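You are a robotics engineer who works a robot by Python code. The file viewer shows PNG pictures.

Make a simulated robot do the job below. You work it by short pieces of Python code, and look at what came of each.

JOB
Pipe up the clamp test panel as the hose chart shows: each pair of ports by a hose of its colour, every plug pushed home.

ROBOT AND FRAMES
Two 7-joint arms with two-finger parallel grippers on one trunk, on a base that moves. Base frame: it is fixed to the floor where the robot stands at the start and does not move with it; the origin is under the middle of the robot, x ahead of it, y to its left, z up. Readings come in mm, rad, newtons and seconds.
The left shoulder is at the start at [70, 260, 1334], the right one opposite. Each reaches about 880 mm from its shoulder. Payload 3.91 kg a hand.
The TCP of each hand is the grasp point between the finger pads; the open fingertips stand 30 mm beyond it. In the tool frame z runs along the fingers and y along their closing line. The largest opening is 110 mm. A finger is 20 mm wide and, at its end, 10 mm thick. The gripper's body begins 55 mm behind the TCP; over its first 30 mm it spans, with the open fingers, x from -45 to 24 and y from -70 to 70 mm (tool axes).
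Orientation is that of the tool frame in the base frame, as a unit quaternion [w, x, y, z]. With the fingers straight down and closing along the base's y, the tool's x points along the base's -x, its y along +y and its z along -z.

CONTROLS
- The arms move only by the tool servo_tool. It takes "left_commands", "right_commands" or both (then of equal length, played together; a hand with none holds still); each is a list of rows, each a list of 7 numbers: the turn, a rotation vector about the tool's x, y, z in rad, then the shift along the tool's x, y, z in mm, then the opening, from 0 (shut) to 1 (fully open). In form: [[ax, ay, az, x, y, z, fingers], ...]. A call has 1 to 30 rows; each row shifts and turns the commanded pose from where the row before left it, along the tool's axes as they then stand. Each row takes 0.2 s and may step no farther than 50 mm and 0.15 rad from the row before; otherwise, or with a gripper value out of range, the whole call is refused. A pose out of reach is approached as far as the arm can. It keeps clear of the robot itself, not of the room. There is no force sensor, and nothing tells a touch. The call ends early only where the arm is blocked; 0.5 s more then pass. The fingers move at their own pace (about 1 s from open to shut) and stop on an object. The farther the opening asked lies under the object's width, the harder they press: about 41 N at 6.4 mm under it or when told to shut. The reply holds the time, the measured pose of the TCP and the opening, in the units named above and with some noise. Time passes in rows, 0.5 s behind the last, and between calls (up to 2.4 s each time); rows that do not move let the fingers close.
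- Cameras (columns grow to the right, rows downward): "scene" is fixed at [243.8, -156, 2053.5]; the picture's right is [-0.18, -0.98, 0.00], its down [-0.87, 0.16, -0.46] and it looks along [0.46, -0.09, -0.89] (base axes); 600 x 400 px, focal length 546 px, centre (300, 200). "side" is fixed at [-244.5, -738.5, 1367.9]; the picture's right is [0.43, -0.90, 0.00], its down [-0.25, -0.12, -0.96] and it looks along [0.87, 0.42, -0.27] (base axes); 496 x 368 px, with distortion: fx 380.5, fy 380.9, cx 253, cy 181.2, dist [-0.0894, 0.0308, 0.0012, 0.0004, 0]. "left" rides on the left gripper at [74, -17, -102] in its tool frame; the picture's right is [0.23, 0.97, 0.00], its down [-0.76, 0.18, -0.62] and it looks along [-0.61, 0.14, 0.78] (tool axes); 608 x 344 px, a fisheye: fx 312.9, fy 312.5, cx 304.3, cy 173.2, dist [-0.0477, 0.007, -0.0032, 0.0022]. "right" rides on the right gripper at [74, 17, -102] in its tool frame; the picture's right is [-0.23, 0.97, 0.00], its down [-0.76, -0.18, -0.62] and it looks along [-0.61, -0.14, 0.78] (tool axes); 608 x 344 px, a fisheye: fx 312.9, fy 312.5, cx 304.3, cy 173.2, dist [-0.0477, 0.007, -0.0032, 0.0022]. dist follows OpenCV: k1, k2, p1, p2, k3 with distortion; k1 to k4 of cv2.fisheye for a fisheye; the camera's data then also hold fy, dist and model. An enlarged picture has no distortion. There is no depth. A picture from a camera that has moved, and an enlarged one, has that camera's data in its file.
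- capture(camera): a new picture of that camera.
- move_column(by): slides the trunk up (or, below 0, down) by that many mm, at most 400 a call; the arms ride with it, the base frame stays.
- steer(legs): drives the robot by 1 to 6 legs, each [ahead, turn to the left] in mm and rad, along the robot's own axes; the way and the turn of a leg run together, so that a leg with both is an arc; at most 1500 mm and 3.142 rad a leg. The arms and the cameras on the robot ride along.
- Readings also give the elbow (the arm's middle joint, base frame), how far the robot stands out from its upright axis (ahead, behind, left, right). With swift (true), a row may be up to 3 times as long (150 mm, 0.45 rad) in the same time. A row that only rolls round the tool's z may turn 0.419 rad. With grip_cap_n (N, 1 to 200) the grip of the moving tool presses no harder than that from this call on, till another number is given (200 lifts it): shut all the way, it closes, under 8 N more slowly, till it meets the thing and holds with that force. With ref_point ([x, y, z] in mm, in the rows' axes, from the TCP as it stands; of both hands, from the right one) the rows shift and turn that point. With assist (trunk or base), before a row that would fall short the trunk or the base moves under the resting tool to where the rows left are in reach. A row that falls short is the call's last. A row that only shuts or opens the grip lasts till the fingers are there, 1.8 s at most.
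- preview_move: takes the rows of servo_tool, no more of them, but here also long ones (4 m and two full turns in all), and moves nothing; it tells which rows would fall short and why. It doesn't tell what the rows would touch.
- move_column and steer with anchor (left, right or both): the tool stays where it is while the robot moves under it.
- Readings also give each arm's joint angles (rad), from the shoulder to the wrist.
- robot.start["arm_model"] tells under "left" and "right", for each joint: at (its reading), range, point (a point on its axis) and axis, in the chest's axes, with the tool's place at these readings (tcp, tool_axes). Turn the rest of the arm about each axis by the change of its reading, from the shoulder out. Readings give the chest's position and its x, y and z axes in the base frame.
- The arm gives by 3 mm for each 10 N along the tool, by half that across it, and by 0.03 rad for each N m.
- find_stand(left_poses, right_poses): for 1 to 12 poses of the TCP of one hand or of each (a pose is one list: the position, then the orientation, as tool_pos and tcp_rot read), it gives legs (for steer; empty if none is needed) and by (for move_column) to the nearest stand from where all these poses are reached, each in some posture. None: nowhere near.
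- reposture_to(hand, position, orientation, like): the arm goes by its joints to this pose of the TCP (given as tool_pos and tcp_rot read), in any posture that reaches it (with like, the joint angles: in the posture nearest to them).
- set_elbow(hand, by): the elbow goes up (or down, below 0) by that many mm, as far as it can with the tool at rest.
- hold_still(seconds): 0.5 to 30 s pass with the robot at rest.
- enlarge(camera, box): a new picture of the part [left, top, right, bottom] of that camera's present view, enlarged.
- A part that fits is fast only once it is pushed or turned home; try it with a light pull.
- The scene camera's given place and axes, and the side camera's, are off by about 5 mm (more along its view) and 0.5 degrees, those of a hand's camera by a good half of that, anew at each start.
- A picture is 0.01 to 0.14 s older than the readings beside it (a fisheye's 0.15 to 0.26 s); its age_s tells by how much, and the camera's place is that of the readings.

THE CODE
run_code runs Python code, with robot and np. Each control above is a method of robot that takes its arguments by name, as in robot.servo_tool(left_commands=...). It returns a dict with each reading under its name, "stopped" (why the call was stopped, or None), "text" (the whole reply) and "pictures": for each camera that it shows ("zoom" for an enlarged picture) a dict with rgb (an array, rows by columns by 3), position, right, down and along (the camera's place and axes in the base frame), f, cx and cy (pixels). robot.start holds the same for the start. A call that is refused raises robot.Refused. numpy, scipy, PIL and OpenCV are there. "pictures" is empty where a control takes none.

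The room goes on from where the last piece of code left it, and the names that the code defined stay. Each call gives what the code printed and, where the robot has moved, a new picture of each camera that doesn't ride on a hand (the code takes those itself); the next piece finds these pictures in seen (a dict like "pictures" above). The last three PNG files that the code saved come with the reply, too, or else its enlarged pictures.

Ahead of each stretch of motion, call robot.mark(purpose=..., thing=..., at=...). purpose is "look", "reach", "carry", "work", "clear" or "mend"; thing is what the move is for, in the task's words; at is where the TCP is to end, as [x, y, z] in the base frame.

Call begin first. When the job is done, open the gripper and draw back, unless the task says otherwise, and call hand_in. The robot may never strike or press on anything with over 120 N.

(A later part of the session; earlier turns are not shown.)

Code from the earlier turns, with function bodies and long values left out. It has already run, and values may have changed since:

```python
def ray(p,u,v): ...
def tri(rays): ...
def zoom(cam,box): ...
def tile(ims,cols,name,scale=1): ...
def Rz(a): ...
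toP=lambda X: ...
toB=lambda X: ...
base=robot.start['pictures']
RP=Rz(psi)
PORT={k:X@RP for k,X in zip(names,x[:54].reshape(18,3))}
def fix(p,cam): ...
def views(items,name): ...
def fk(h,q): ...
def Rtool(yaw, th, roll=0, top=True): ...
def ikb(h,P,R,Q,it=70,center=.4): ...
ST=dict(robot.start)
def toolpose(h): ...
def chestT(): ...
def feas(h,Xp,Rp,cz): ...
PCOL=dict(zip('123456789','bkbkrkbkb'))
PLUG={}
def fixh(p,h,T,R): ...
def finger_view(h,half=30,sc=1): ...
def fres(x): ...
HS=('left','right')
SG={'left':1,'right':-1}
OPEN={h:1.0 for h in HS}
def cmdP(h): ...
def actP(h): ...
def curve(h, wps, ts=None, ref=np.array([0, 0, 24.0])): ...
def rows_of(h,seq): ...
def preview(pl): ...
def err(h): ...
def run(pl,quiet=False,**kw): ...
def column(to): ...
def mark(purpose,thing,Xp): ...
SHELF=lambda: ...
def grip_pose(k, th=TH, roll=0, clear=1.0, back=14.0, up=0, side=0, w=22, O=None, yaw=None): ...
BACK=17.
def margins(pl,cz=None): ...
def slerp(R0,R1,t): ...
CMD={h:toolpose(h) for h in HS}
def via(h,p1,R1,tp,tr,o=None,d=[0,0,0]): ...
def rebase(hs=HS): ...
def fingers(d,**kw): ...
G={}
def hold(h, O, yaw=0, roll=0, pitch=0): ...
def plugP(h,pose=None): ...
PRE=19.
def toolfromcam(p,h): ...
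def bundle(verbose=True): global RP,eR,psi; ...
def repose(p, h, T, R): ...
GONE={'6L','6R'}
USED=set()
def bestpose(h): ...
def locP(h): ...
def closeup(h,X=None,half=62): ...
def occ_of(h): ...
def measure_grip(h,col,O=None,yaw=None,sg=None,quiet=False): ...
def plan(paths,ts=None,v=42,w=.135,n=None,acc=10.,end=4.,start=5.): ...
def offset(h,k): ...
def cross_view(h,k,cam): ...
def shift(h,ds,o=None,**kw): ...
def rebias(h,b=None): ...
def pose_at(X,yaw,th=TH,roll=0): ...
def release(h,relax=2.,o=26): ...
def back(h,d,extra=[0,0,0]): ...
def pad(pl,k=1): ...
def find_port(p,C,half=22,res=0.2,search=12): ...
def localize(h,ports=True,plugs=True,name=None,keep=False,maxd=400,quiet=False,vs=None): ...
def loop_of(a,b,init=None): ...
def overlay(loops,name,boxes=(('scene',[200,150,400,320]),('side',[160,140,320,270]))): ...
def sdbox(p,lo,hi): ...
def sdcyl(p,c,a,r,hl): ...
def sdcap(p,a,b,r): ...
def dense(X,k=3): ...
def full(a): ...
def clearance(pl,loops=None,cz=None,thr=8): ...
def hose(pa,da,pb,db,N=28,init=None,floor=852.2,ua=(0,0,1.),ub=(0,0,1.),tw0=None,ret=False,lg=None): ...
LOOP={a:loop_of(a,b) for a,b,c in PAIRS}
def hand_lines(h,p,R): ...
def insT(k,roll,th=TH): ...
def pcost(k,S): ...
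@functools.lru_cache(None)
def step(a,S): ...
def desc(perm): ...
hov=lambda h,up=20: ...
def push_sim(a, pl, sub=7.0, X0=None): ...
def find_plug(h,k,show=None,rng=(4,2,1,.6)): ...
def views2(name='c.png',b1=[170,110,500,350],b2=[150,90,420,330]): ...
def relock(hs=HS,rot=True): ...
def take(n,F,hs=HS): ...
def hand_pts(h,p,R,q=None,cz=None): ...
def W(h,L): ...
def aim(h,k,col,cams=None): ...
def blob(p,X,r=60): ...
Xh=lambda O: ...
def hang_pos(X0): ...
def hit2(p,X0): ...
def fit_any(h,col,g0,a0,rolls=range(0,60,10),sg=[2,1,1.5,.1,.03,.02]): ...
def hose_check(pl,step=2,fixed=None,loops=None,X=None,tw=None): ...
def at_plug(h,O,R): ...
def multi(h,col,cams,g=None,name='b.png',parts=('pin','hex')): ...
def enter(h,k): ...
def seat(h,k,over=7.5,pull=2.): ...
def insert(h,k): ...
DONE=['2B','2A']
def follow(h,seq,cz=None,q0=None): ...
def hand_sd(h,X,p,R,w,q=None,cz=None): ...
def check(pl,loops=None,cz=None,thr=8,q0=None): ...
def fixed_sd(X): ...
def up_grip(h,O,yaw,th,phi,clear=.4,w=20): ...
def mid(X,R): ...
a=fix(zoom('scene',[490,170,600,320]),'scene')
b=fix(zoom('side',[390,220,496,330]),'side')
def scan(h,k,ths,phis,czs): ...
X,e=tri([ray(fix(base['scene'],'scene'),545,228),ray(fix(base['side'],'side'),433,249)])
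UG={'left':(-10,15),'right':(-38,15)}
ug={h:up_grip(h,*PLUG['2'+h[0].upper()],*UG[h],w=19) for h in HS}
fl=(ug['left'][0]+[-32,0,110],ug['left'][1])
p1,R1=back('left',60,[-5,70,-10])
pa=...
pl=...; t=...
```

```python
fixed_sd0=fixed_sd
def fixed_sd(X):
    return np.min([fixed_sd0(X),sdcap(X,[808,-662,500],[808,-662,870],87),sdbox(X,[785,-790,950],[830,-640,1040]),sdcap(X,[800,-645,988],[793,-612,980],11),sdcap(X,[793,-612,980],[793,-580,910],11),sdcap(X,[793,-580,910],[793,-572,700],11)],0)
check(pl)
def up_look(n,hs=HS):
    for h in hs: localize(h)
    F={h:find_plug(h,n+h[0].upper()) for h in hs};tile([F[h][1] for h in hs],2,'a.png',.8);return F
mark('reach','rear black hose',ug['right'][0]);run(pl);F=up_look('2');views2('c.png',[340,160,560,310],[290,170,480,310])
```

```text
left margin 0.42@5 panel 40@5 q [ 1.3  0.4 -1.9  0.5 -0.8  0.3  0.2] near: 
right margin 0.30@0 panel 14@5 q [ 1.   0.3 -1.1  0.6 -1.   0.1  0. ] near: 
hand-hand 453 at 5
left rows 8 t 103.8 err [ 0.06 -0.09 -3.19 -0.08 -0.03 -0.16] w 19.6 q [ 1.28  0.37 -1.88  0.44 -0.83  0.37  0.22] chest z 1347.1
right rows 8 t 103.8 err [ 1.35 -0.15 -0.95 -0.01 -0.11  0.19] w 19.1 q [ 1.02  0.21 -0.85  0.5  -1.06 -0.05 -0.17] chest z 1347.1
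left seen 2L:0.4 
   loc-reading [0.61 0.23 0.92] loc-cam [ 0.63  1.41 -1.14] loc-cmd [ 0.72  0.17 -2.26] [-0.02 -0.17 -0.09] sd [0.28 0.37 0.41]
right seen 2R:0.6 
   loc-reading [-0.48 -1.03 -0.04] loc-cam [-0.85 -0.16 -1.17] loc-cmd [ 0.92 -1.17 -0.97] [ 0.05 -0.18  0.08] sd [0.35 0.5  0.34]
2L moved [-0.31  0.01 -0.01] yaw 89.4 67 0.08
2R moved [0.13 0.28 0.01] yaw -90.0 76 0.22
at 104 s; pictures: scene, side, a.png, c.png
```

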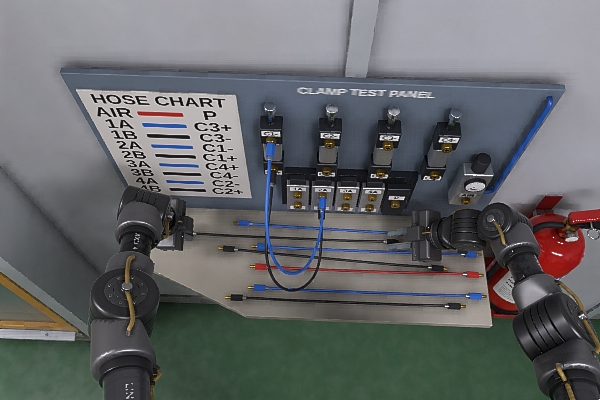

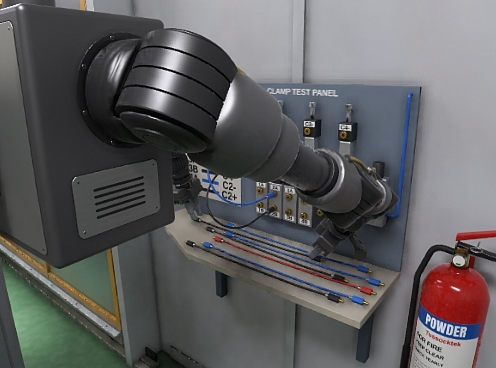

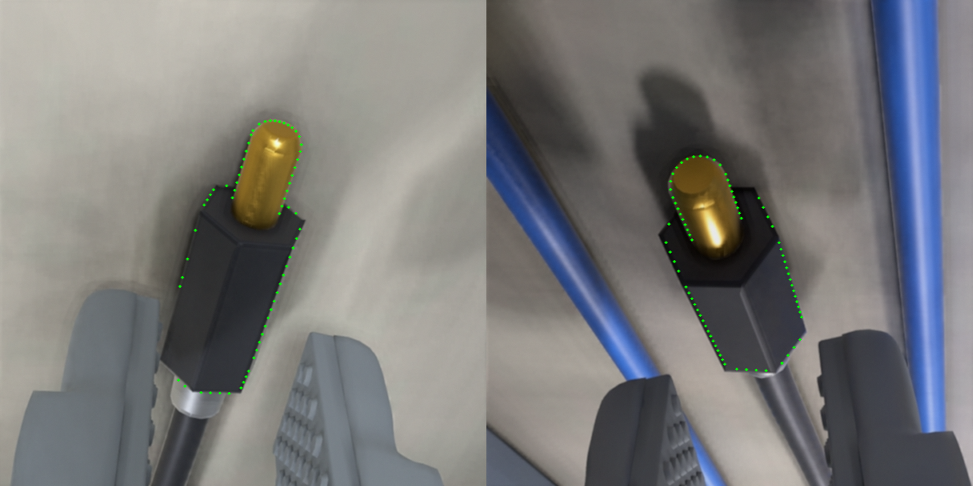

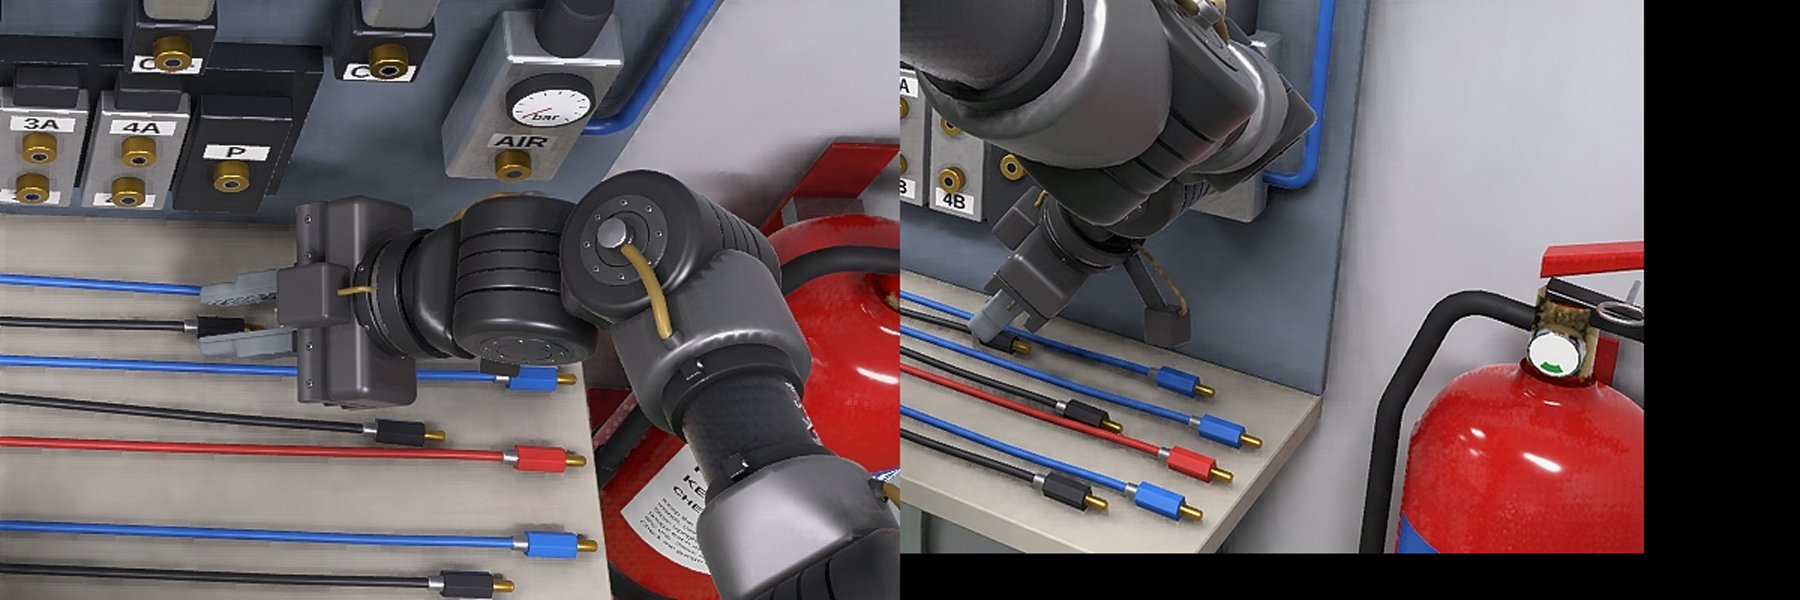

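```python
def up_take(n,F,UG,hs=HS,w=19):
    relock(hs);ug={h:up_grip(h,*F[h][0],*UG[h],clear=-.1,w=w) for h in hs}
    pl=pad(plan({h:[(*ug[h],w)] for h in hs},n=3))
    for h in hs: p=ug[h][0]-[0,0,2.2*np.sin(np.radians(UG[h][1]))];pl[h]+=[(p,ug[h][1],0),(p,ug[h][1],0)]
    run(pl);ims=[]
    for h in hs:
        k=n+h[0].upper();GONE.add(k);localize(h,quiet=True);T,R=bestpose(h);O,yaw=F[h][0];g0=(toB(O)-T)@R;g0[1]=0;a0=R.T@RP@Rz(yaw)[:,0];a0[1]=0
        G[h],o=fit_any(h,PCOL[n],g0,a0,rolls=range(-30,31,15),sg=[1.5,1,.6,.1,.02,.02]);ims.append(o['big']);print('   lifted by',np.round(plugP(h,locP(h))[0]-O,1))
    tile(ims,2,'a.png',.8)
up_take('2',F,UG)
```

```text
left rows 6 t 105.5 err [-0.89 -1.45  1.69 -0.13  0.19  0.18] w 12.9 q [ 1.26  0.28 -2.06  0.27 -0.76  0.56  0.27] chest z 1345.3
right rows 6 t 105.5 err [-0.43  1.01  1.14  0.13  0.32 -0.05] w 12.9 q [ 1.09  0.14 -1.03  0.3  -1.01  0.14 -0.18] chest z 1345.3
left roll 15 plug in tool [17.853 -0.501 28.251] axis [ 0.985  0.007 -0.171] rms 0.08 sd [0.335 0.227 0.49  0.037 0.01  0.009]
   lifted by [-0.1 -1.3  0.3]
right roll 0 plug in tool [19.847 -0.317 20.529] axis [ 0.789  0.017 -0.614] rms 0.11 sd [0.759 0.118 0.425 0.039 0.008 0.008]
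   lifted by [0.3 1.4 0. ]
at 106 s; pictures: scene, side, a.png
```

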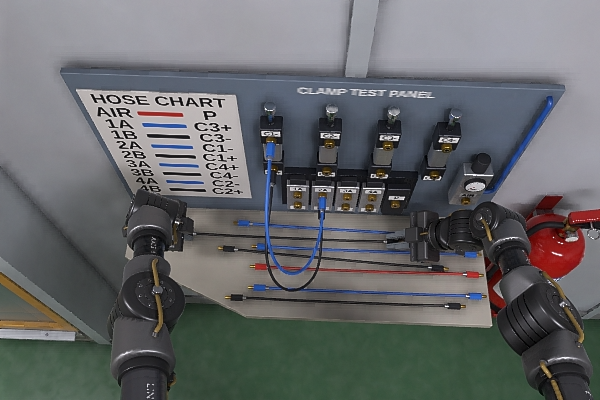

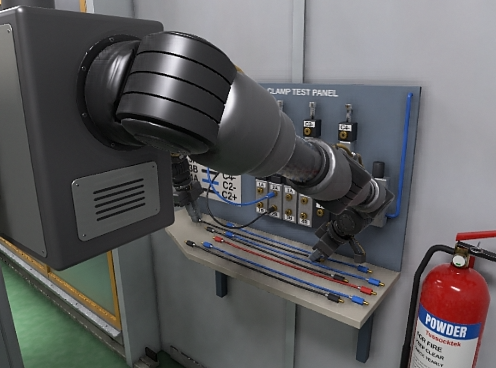

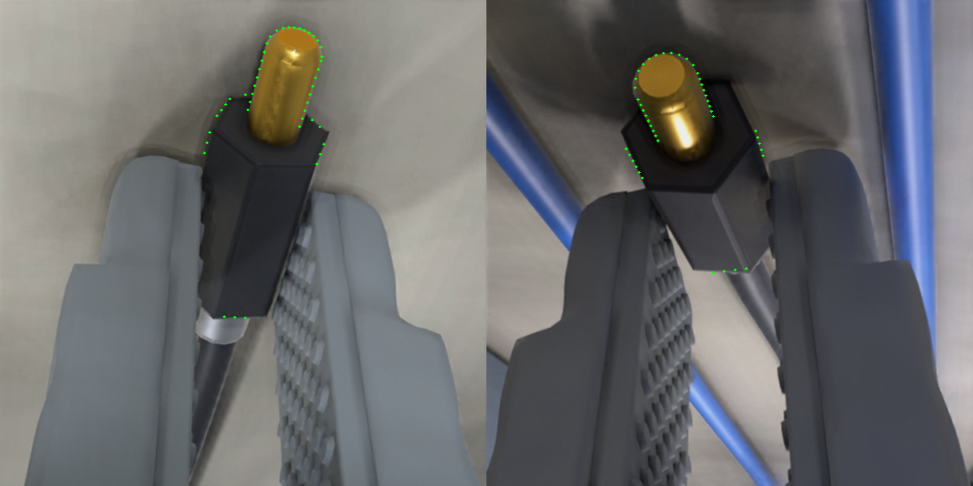

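```python
def mv(h,d,o=0): p,R=cmdP(h);return (p+np.array(d,float),R,o)
mark('carry','rear black hose to the front of the shelf',cmdP('right')[0]+[-178,-182,0])
run(pad(plan({'left':[mv('left',[-4,-2,15])],'right':[mv('right',[-4,2,15])]},n=3),1));ims=[]
for h in HS:
    g,o=fit_any(h,'k',G[h][0],G[h][1][:,0],rolls=range(-30,31,15),sg=[1.5,1,1,.1,.03,.03]);ims.append(o['big'])
tile(ims,2,'a.png',.8)
```

```text
left rows 4 t 107.3 err [-1.07  0.16  0.67 -0.14  0.34  0.16] w 12.8 q [ 1.31  0.39 -1.96  0.5  -0.8   0.4   0.27] chest z 1347.8
right rows 4 t 107.3 err [-0.37  1.28  0.27 -0.08  0.43  0.05] w 12.9 q [ 1.01  0.19 -0.76  0.47 -1.08 -0.12 -0.22] chest z 1347.8
left roll 15 plug in tool [17.734 -0.233 28.9  ] axis [ 0.985 -0.011 -0.173] rms 0.09 sd [0.456 0.306 0.674 0.033 0.013 0.01 ]
right roll -30 plug in tool [19.34  -0.44  21.267] axis [ 0.798  0.001 -0.602] rms 0.19 sd [0.968 0.388 0.407 0.039 0.007 0.011]
at 108 s; pictures: scene, side, a.png
```

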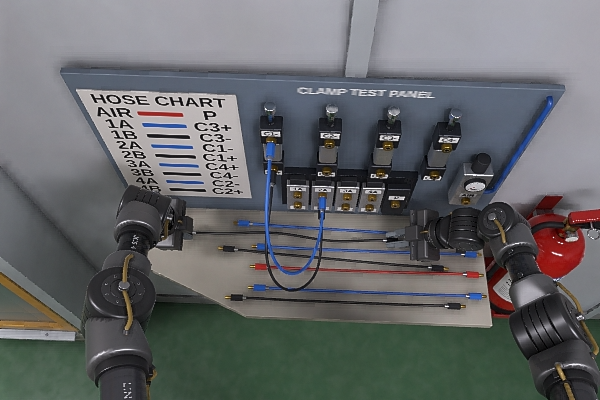

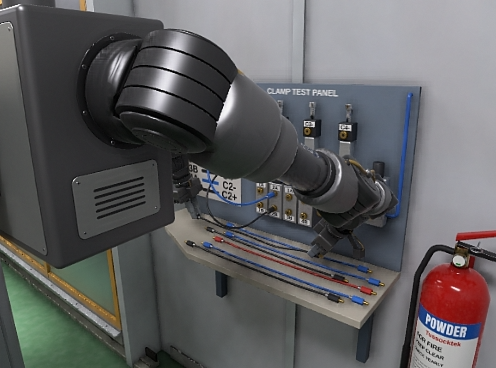

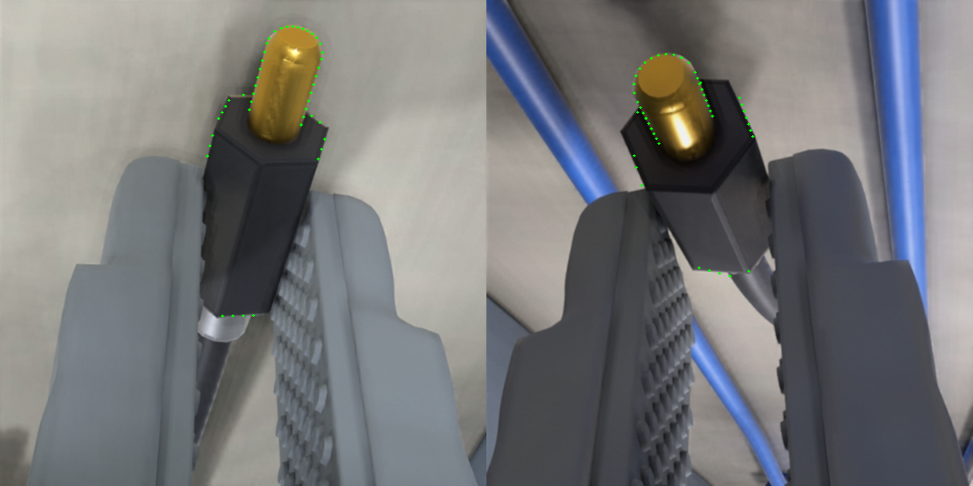

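```python
LANE={'left':np.array([625.,13.0,855.7]),'right':np.array([625.,-504.2,855.7])}
def tr_wps(h,L):
    R=cmdP(h)[1];return [(np.array(O,float)-R@G[h][0],R,0) for O in L]
for h in HS: CMD[h]=(CMD[h][0]+toB(err(h)[:3]*.6),CMD[h][1])
print([plugP(h,cmdP(h))[0] for h in HS])
pa={'left':tr_wps('left',[[778,188,900],[715,150,908],[650,60,905],[627,12,885],LANE['left']+[0,-1.5,11]]),
    'right':tr_wps('right',[[776,-320,900],[713,-358,908],[649,-448,905],[627,-498,885],LANE['right']+[0,1.5,11]])}
pl=pad(plan(pa,ts=[.15,.38,.68,.9,1],v=34),2);t=preview(pl);print(len(pl['left']),t);check(pl)
print([round(np.linalg.norm(plugP('left',a)[0]-plugP('right',b)[0]),1) for a,b in zip(pl['left'],pl['right'])])
if t.startswith('every'):
    run(pl)
    for h in HS: localize(h);print(plugP(h,locP(h)))
    views2('c.png',[160,200,520,360],[140,180,420,350])
```

```text
[array([798.432, 194.026, 868.808]), array([ 797.18 , -318.582,  869.787])]
14 every row is in reach
left margin 0.47@8 panel 44@0 q [ 1.2  0.6 -1.7  1.7 -0.9 -0.5  0.9] near: 
right margin 0.30@3 panel 15@0 q [ 0.6  0.9 -1.   1.5 -0.9  0.1  0.2] near: 
hand-hand 445 at 2
[np.float64(512.3), np.float64(510.2), np.float64(506.5), np.float64(507.3), np.float64(508.0), np.float64(507.8), np.float64(507.7), np.float64(507.9), np.float64(507.6), np.float64(508.2), np.float64(513.3), np.float64(514.2), np.float64(514.2), np.float64(514.2)]
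left rows 14 t 110.8 err [ 0.96 -0.91  1.98 -0.14  0.34  0.16] w 12.8 q [ 1.23  0.59 -1.75  1.7  -0.92 -0.44  0.9 ] chest z 1345.5
right rows 14 t 110.8 err [-0.09  1.27  0.75 -0.34  0.17 -0.32] w 12.9 q [ 0.46  0.81 -0.55  1.5  -1.16 -0.08  0.11] chest z 1345.5
left seen 1A:0.4 1B:0.6 1L:0.6 3L:0.5 5L:2.0 7L:0.4 
   loc-reading [-0.24 -0.61 -0.35] loc-cam [1.15 1.76 0.43] loc-cmd [ 0.78 -1.5   1.64] [-0.14  0.22  0.32] sd [0.23 0.24 0.29]
(array([625.661,   9.992, 868.297]), array([ 0.011,  1.   , -0.003]))
right seen AIR:2.5 1R:0.7 3R:0.9 4R:0.4 5R:0.2 7R:0.8 
   loc-reading [ 0.51  0.04 -1.31] loc-cam [-0.98  0.39 -0.51] loc-cmd [ 0.32  1.34 -0.56] [-0.33  0.32 -0.11] sd [0.28 0.27 0.26]
(array([ 625.237, -501.422,  866.222]), array([-0.019, -1.   , -0.001]))
at 111 s; pictures: scene, side, c.png
```

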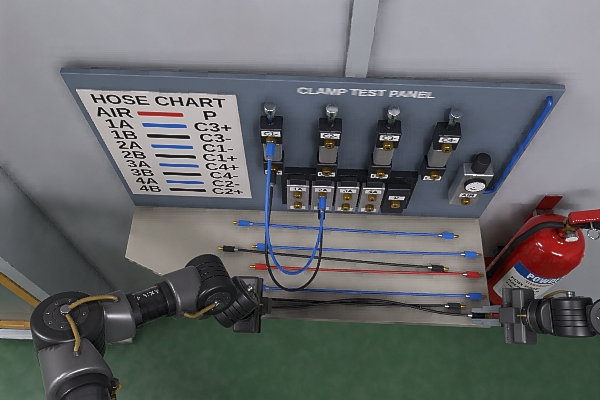

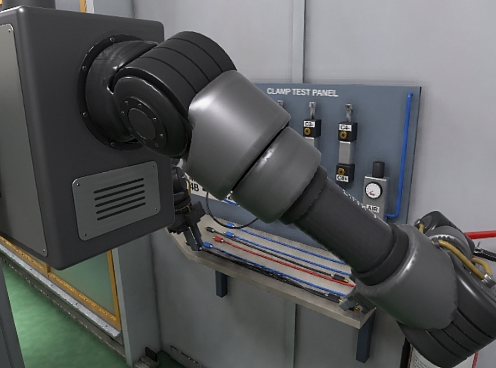

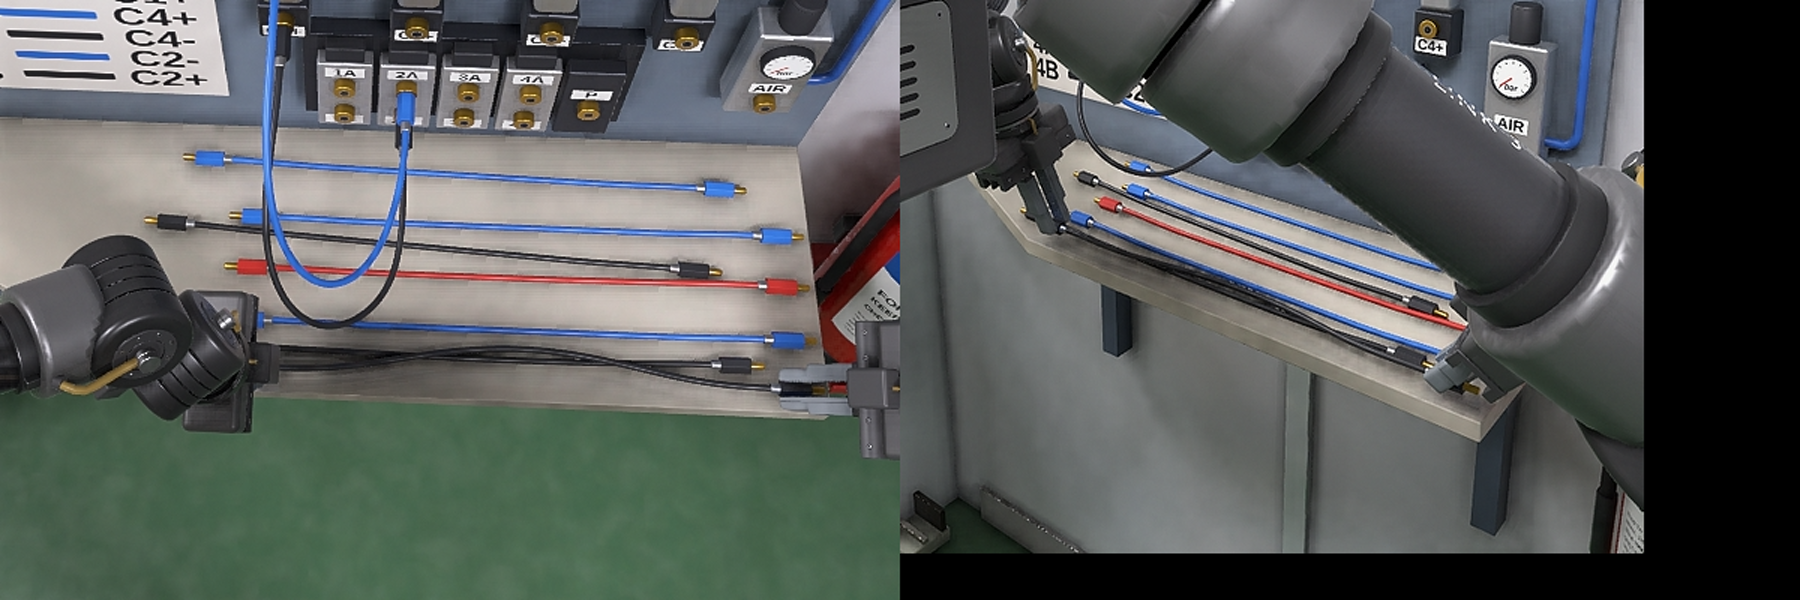

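```python
relock();P_={h:plugP(h,cmdP(h))[0] for h in HS}
dz={h:855.7-P_[h][2] for h in HS};dy={'left':3.2,'right':-2.8};dx={h:624.5-P_[h][0] for h in HS}
run({h:[mv(h,[dx[h]*.5,dy[h]*.6,1]),mv(h,[dx[h],dy[h],0]),mv(h,[dx[h],dy[h],dz[h]*.5]),mv(h,[dx[h],dy[h],dz[h]]),mv(h,[dx[h],dy[h],dz[h]])] for h in HS})
for h in HS: localize(h,quiet=True);print(plugP(h,locP(h)))
views2('c.png',[160,200,520,360],[140,180,420,350])
```

```text
left rows 5 t 112.2 err [ 0.39 -1.22  0.18 -0.07 -0.27  0.04] w 12.7 q [ 1.21  0.6  -1.75  1.68 -0.89 -0.44  0.86] chest z 1346.5
right rows 5 t 112.2 err [-1.6   0.49  0.79  0.2  -0.12  0.07] w 12.9 q [ 0.45  0.8  -0.56  1.48 -1.14 -0.07  0.08] chest z 1346.5
(array([625.943,  13.568, 856.13 ]), array([ 0.011,  1.   , -0.006]))
(array([ 623.334, -504.418,  855.988]), array([-0.019, -1.   , -0.005]))
at 112 s; pictures: scene, side, c.png
```

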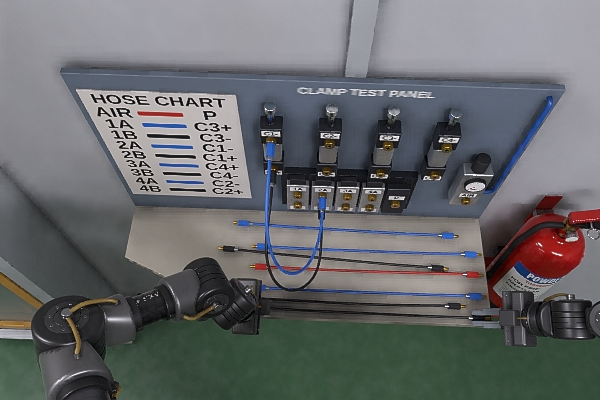

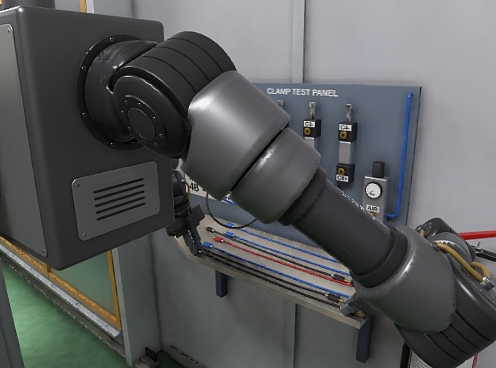

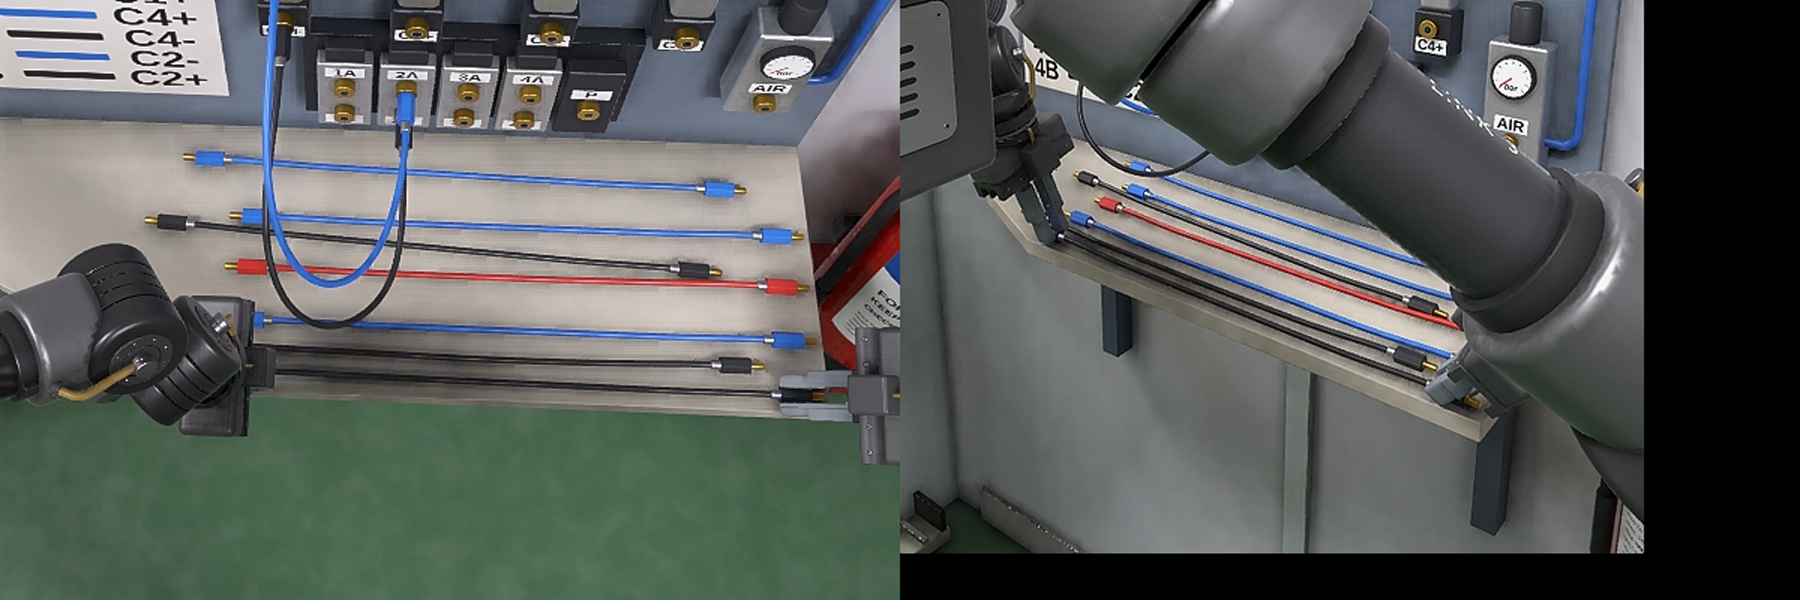

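```python
def put_down(n,hs=HS):
    for h in hs:
        O,a=plugP(h,locP(h));O[2]=855.7;PLUG[n+h[0].upper()]=[O,np.arctan2(a[1],a[0])]
    run({h:[mv(h,[0,0,.8],20)] for h in hs},quiet=True)
    for h in hs: G.pop(h)
mark('clear','rear black hose in the front lane',cmdP('right')[0]+[0,0,80]);put_down('2');column(1425)
for h in HS: CMD[h]=toolpose(h)
def retilt(n,up=14):
    pa={}
    for h in HS:
        O,yaw=PLUG[n+h[0].upper()];yaw=np.pi/2*SG[h];gp_=grip_pose(None,back=BACK,O=O,yaw=yaw);c=O-[0,15*SG[h],0];p0,R0=cmdP(h);z0=(p0+24*R0[:,2])[2]-c[2]
        th0=np.degrees(np.arcsin(R0[1,2]*SG[h]))
        pa[h]=[(*pose_at(c+[-9,0,max(22,.55*z0)],90*SG[h],.5*th0+.5*25,-SG[h]*20),22),(*pose_at(c+[-6,0,24],90*SG[h],34,-SG[h]*15),22),(gp_[0]+[0,0,up],gp_[1],22)]
    return pad(plan(pa,ts=[.4,.72,1]),2)
pl=retilt('2');t=preview(pl);print(len(pl['left']),t);check(pl)
tile([zoom('scene',[200,250,520,350])['rgb']],1,'c.png',1.5)
```

```text
column 78.59999999999991 [array([ 1.2,  0.5, -1.8,  0.1, -0.1,  0. ]), array([-0.4,  0. ,  0.1,  0.2, -0.1,  0.1])]
18 every row is in reach
left margin 0.00@14 panel 69@15 q [ 0.9 -0.2 -1.2  0.3 -1.3 -1.3  0.4] near: 3:6 2B/body, 4:2 2B/body, 5:-2 2B/body, 6:-7 2B/body, 7:-9 2B/body, 8:-14 2B/body, 9:-16 2B/body, 10:-18 2B/body, 11:-18 2B/body, 12:-14 2B/body, 13:-11 2B/body, 14:-10 2B/body, 15:-10 2B/body, 16:-10 2B/body, 17:-10 2B/body
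right margin 0.02@12 panel 69@14 q [ 1.2 -0.  -2.3  0.8 -1.4 -0.2  1.1] near: 
hand-hand 19 at 13
at 115 s; pictures: scene, side, c.png
```

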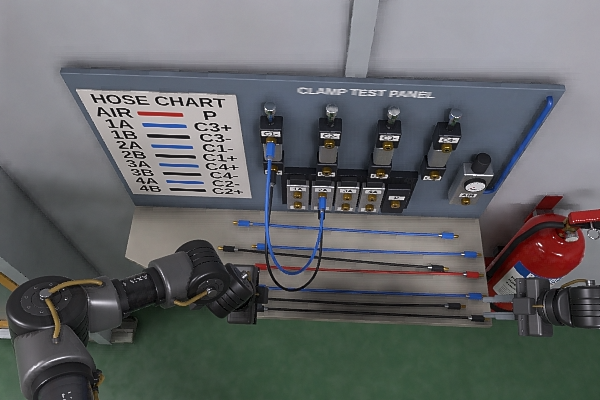

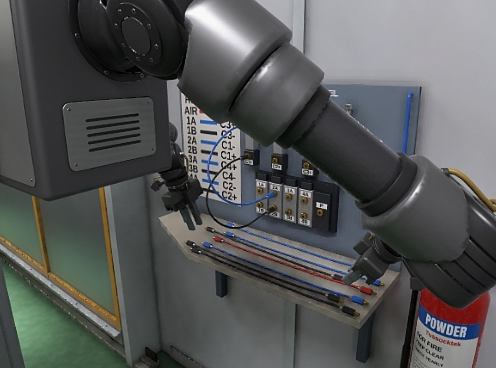

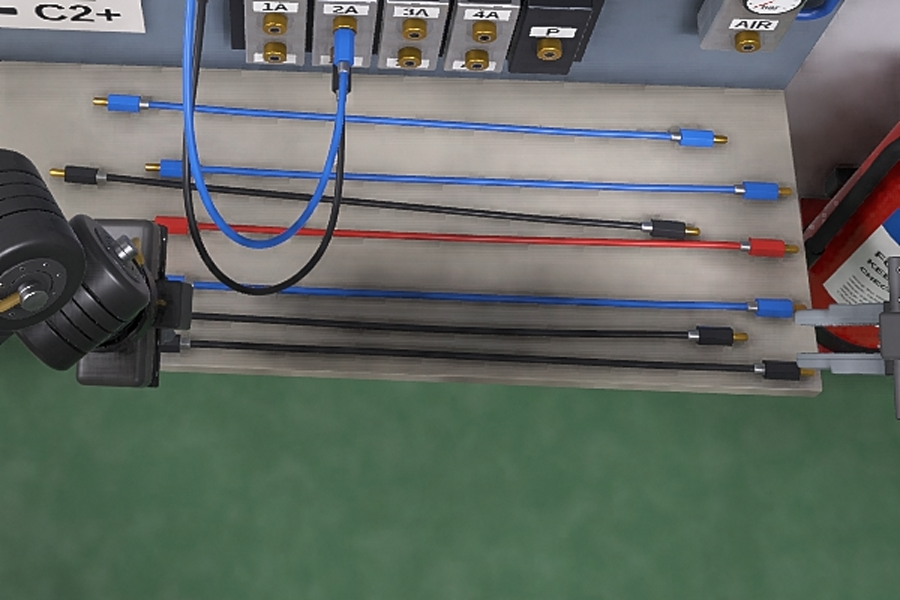

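```python
mark('reach','black hose',pl['left'][-1][0]);run(pl);F=up_look('2');views2()
```

```text
left rows 18 t 118.7 err [-2.01  0.4   0.68 -0.14 -0.16 -0.09] w 21.5 q [ 0.99 -0.32 -1.57  0.07 -1.32 -0.9   0.45] chest z 1424.8
right rows 18 t 118.7 err [-1.24 -0.86  0.42 -0.02 -0.1  -0.26] w 22.3 q [ 1.14  0.   -2.2   0.81 -1.47 -0.3   1.1 ] chest z 1424.8
left seen 1L:1.1 3L:0.3 5L:1.9 7L:0.8 8L:1.2 
   loc-reading [ 1.65 -1.56  0.04] loc-cam [ 1.2  -0.37  0.29] loc-cmd [-0.35 -1.2   0.68] [-0.26 -0.11 -0.17] sd [0.27 0.28 0.31]
right seen 1R:1.3 3R:0.4 5R:0.6 7R:0.7 
   loc-reading [0.73 0.51 0.3 ] loc-cam [-0.23 -1.62 -0.24] loc-cmd [-0.43 -0.36  0.73] [-0.05 -0.17 -0.09] sd [0.28 0.29 0.34]
2L moved [-0.17  0.31 -0.  ] yaw 92.3 60 0.13
2R moved [-0.95  0.72 -0.  ] yaw -90.6 63 0.08
at 119 s; pictures: scene, side, a.png, c.png
```

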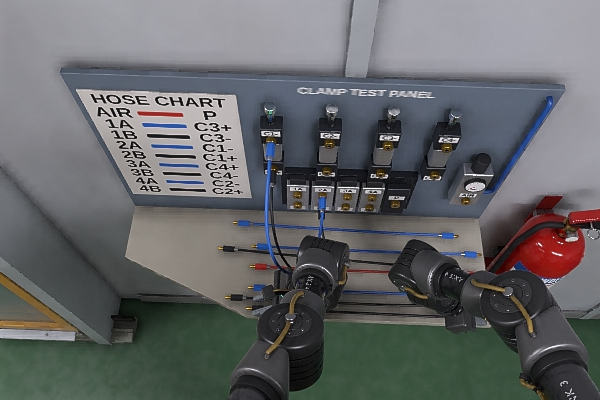

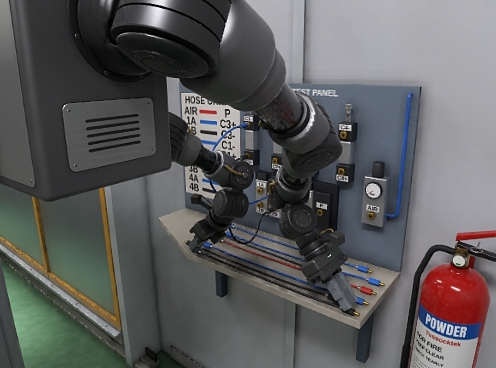

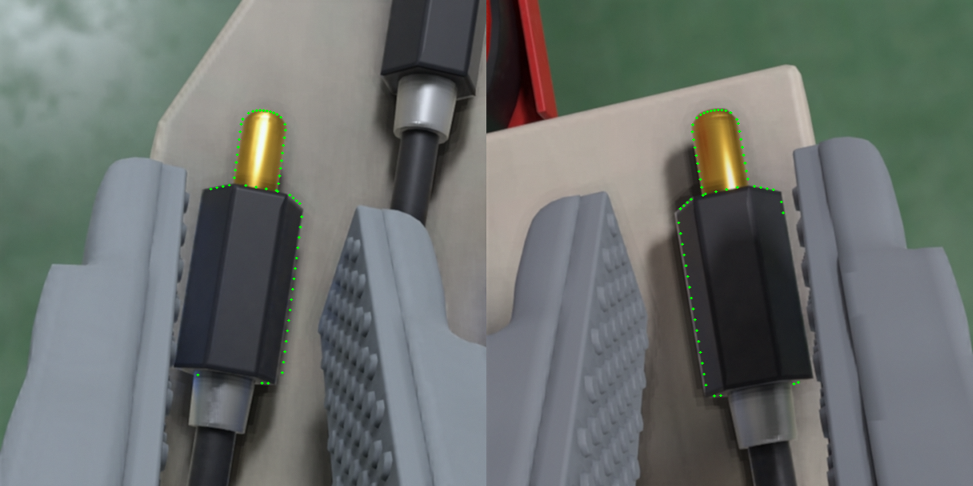

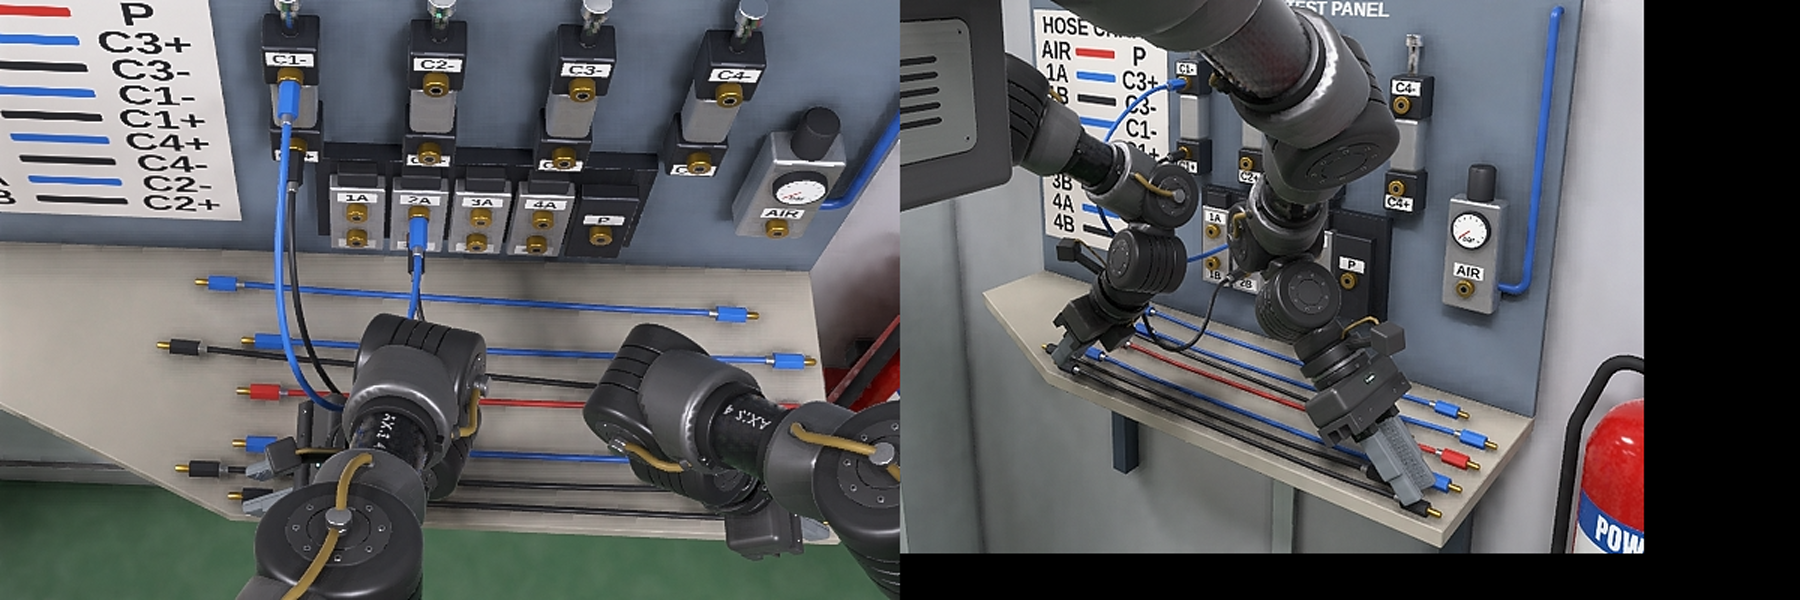

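```python
def take(n,F,hs=HS,go=True,clear=.2):
    relock(hs);gp={h:grip_pose(None,back=BACK,clear=clear,O=F[h][0][0],yaw=np.clip(F[h][0][1]*SG[h],1.54,1.6)*SG[h]) for h in hs}
    pl=pad(plan({h:[(gp[h][0]+[0,0,7],gp[h][1],22),(gp[h][0],gp[h][1],22)] for h in hs},n=3))
    for h in hs: pl[h]+=[(*gp[h],0),(*gp[h],0)]
    t=preview(pl);print(t)
    if not(go and t.startswith('every')): return pl
    run(pl);ims=[]
    for h in hs:
        k=n+h[0].upper();GONE.add(k);localize(h);G[h],o=measure_grip(h,PCOL[n],*F[h][0]);ims.append(o['big'])
    tile(ims,2,'a.png',.8)
take('2',F)
```

```text
every row is in reach
left rows 6 t 120.8 err [-0.7   2.06  0.05  0.45  0.27  0.03] w 13.9 q [ 0.95 -0.28 -1.27  0.07 -1.11 -1.18  0.22] chest z 1424.9
right rows 6 t 120.8 err [-0.11  0.29  1.21  0.03  0.17 -0.14] w 14.0 q [ 1.1  -0.04 -2.22  0.69 -1.43 -0.28  1.04] chest z 1424.9
left seen 1L:0.1 3L:0.7 4L:1.1 5L:1.8 7L:0.8 8L:1.0 
   loc-reading [ 1.08 -0.96  1.2 ] loc-cam [-0.06  1.    0.09] loc-cmd [0.36 1.12 1.27] [0.54 0.32 0.07] sd [0.25 0.26 0.3 ]
left plug in tool [ 4.738  0.151 36.661] axis [0.737 0.007 0.676] fit [-0.42 -0.15 -0.  ] [-0.  -0.  -0.4] 39 0.09
right seen 1R:1.0 3R:0.9 5R:0.6 7R:0.7 
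   loc-reading [ 0.62  0.8  -0.42] loc-cam [-0.81  0.47  0.28] loc-cmd [0.51 1.09 0.79] [ 0.03  0.25 -0.07] sd [0.27 0.28 0.33]
right plug in tool [ 7.295 -0.425 38.15 ] axis [ 0.744 -0.004  0.669] fit [ 0.21  0.42 -0.  ] [ 0.2 -0.   0.2] 38 0.1
at 121 s; pictures: scene, side, a.png
```

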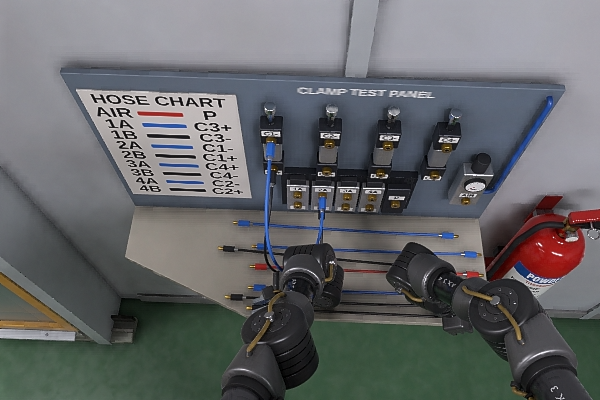

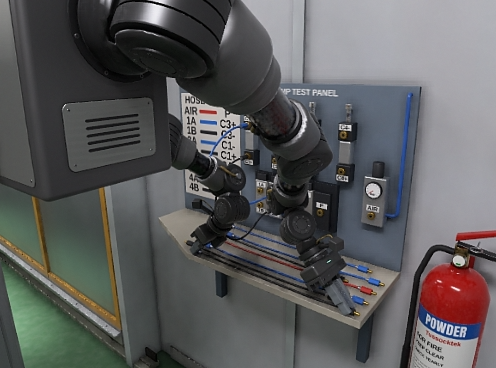

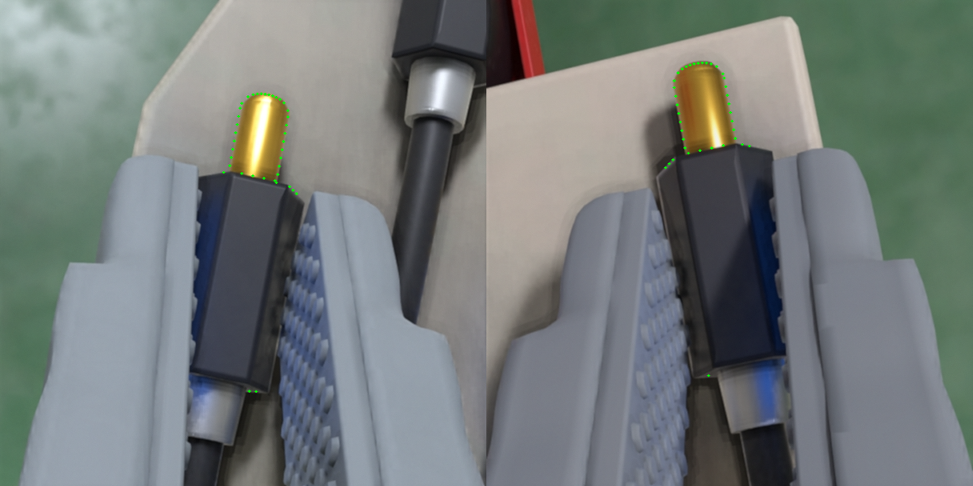

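```python
relock()
def lift_out(zs=(872,890)):
    OL,OR=plugP('left',cmdP('left'))[0],plugP('right',cmdP('right'))[0];xl=min(OL[0],640);xr=min(OR[0],640)
    return ([([OL[0]+1,OL[1]-6,zs[0]],78),([xl-16,OL[1]-10,zs[1]],45)],[([OR[0]+1,OR[1]+24,zs[0]],-76),([xr-8,OR[1]+84,zs[1]],-45)])
L0,R0_=lift_out()
pa={'left':W('left',L0+[([580,-50,985],12),([610,-125,1105],0),([735,-139,1122],0),(PORT['C2+']+[-36,0,1],0),(PORT['C2+']-[PRE,0,0],0)]),
    'right':W('right',R0_+[([615,-385,940],-20),([650,-385,985],-6),([705,-380,1000],0),([718,-376,1000],0),([720,-375,1000],0)])}
pl=pad(plan(pa,ts=[.1,.26,.45,.66,.85,.95,1],w=.12,v=40),2);t=preview(pl);print(len(pl['left']),t);check(pl);H_=hose_check(pl,step=2)
views([(X,(0,0,0),1) for X in H_]+[(LOOP[a],(0,0,200),4) for a in DONE],'b.png')
```

```text
26 left hand would fall short: row 5, 6, 7, 8, 9, 10, 11, 12, 13, 14, 15, 16, 17, 18 (row 5: the arm would meet the robot's body; short by 4.0 mm and 0.07 rad; another posture of the arm reaches the last pose; with assist the robot looks for a place from which the rows are in reach)
left margin 0.03@3 panel 57@0 q [ 0.8  0.  -0.6  1.5 -0.6 -1.4 -1.9] near: 0:-13 2B/neck, 1:-10 2A/wrist, 2:-13 2B/body, 3:-25 2A/wrist, 4:-12 2B/body, 5:-5 2B/body, 6:0 2B/rail
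right margin 0.02@1 panel 57@0 q [ 1.3  0.5 -1.9  1.8 -0.9 -1.  -0.5] near: 
hand-hand 56 at 5
1: ch436 z831 tw0.0 hand37 2B:104 | 3: ch415 z815 tw0.0 hand42 2B:101 | 5: ch394 z823 tw0.0 hand42 2B:104 | 7: ch377 z836 tw0.0 hand41 2B:109 | 9: ch363 z856 tw-0.1 hand40 2B:103 | 11: ch340 z885 tw-0.2 hand40 2B:89 | 13: ch314 z924 tw-0.4 hand39 2B:84 | 15: ch295 z959 tw-0.8 hand37 2A:89 | 17: ch278 z984 tw-0.9 hand37 2A:87 | 19: ch271 z992 tw-0.8 hand36 2A:90 | 21: ch273 z992 tw-0.7 hand37 2A:77 | 23: ch277 z993 tw-0.6 hand37 2A:72 | 25: ch277 z993 tw-0.6 hand37 2A:72
at 121 s; pictures: scene, side, b.png
```

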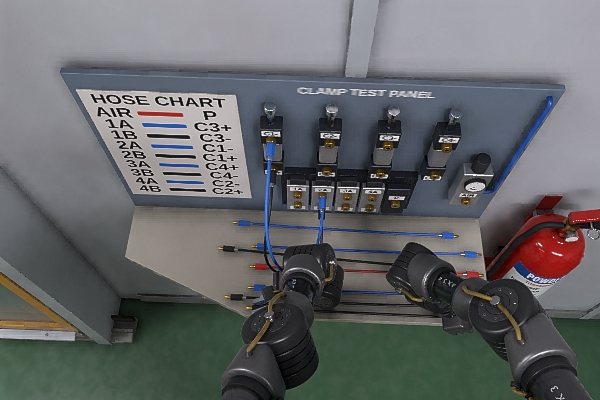

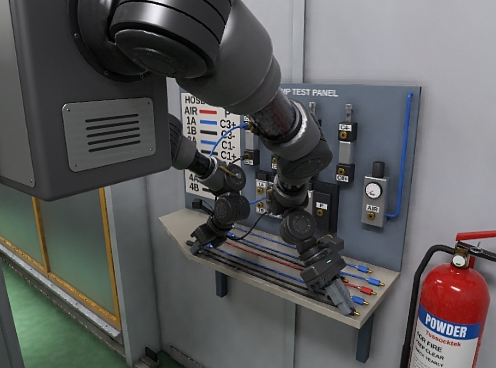

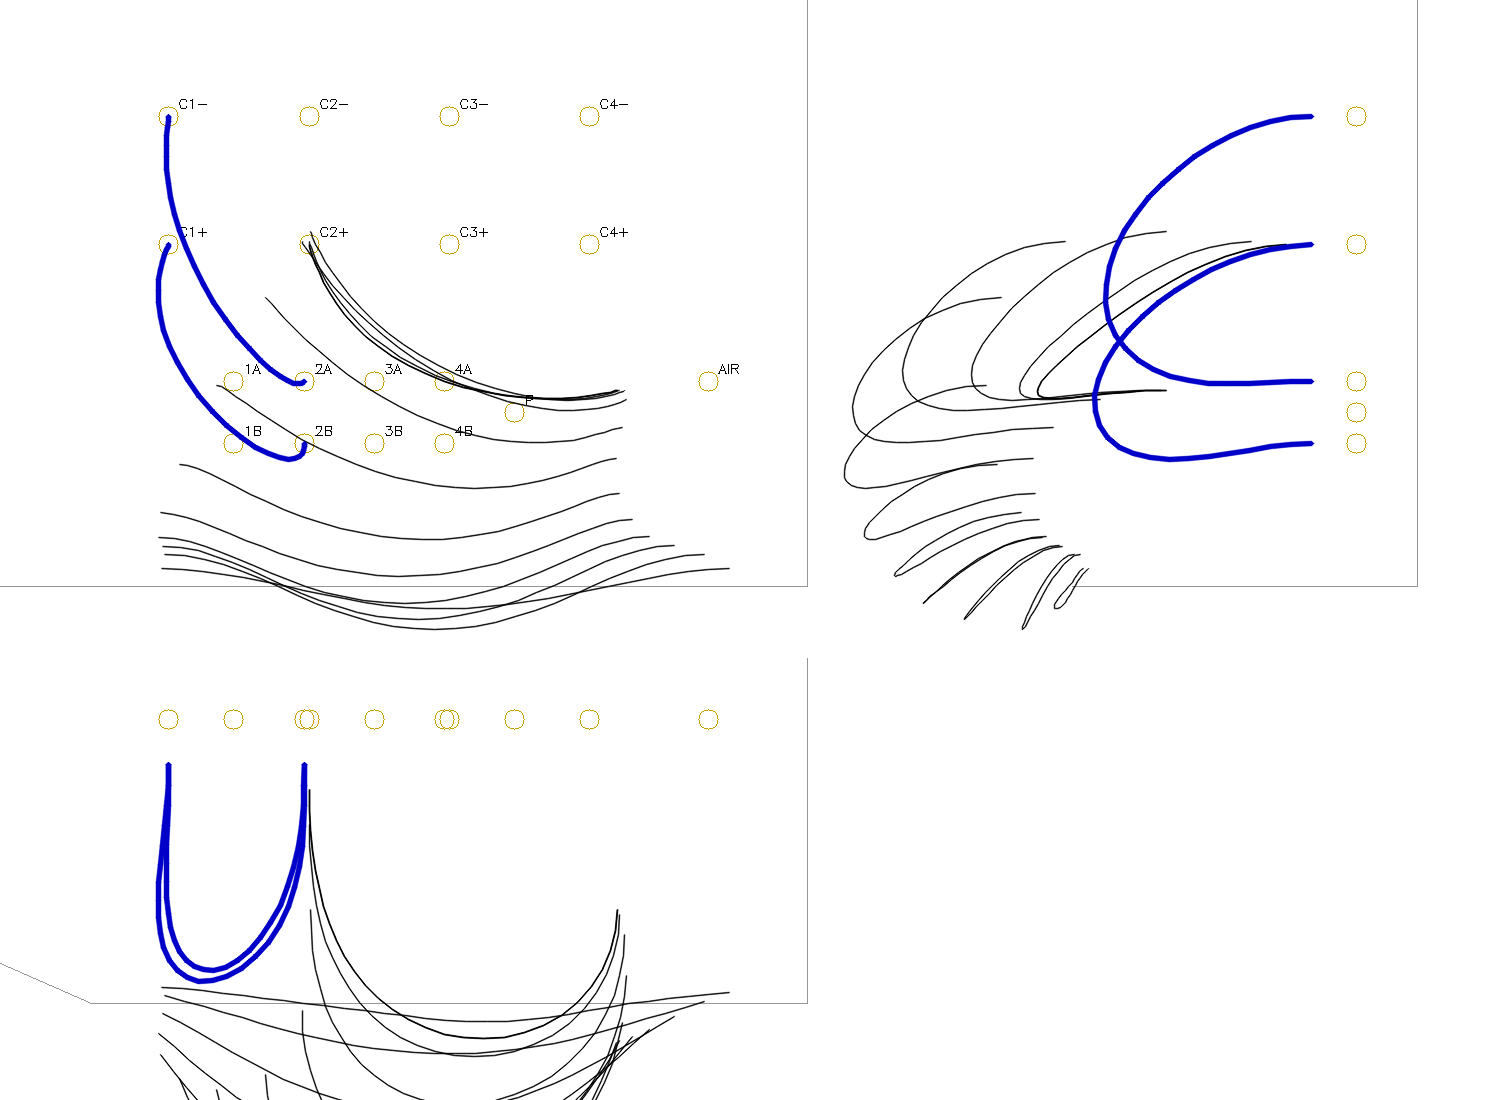

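```python
import inspect
ims=[robot.capture(camera=c)['pictures'][c]['rgb'] for c in ('scene','side','left','right')]
tile(ims,2,'a.png',1.5)
for h in HS: print(h,np.round(cmdP(h)[0],1),np.round(plugP(h,cmdP(h))[0],1),np.round(plugP(h,cmdP(h))[1],2),ST[h+'_gripper_width'],ST[h+'_joint angles'])
print(ST.keys())
print(robot.start['arm_model']['left'])
```

```text
left [627.1 -14.8 879.5] [626.3  13.5 855.7] [-0.02  1.    0.  ] 13.9 [0.949, -0.276, -1.274, 0.066, -1.114, -1.175, 0.223]
right [ 623.3 -473.   879.2] [ 623.3 -503.9  855.7] [-0.01 -1.    0.  ] 14.0 [1.103, -0.037, -2.222, 0.693, -1.433, -0.278, 1.038]
dict_keys(['stopped', 'text', 'time', 'left_tool_pos', 'left_tcp_rot', 'left_gripper_width', 'left_joint angles', 'left_elbow', 'right_tool_pos', 'right_tcp_rot', 'right_gripper_width', 'right_joint angles', 'right_elbow', 'trunk travel left (down, up)', 'robot x, y, heading', 'stands out', 'chest position', 'chest axes', 'pictures', 'arm_model', "left joints allow a turn about the tool's z of", "right joints allow a turn about the tool's z of"])
{'at': [2.74645, 0.08796, -1.81043, 1.93766, -0.85539, 1.02311, -2.60735], 'range': [[-1.15192, 2.96706], [-0.40143, 2.56563], [-2.56563, 2.56563], [0.03491, 2.51327], [-1.46608, 1.46608], [-2.00713, 2.00713], [-3.00197, 3.00197]], 'point': [[69.8, 188.0, 0.0], [69.8, 260.4, 0.0], [113.4, 270.4, 104.4], [222.7, 263.7, 347.6], [259.3, 38.5, 294.8], [316.2, 4.8, 254.5], [316.2, 4.8, 199.5]], 'axis': [[0.0, -1.0, 0.0002], [-0.923, 0.0001, 0.3848], [-0.3833, -0.088, -0.9194], [0.8886, 0.2363, -0.3931], [-0.4482, 0.2649, -0.8538], [0.5091, 0.8607, -0.0002], [0.0, 0.0002, 1.0]], 'slides': [False, False, False, False, False, False, False], 'tcp': [316.2, 4.8, 64.5], 'tool_axes': [[-1.0, -0.0001, 0.0], [-0.0001, 1.0, -0.0002],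 [0.0, -0.0002, -1.0]]}
at 121 s; pictures: a.png
```

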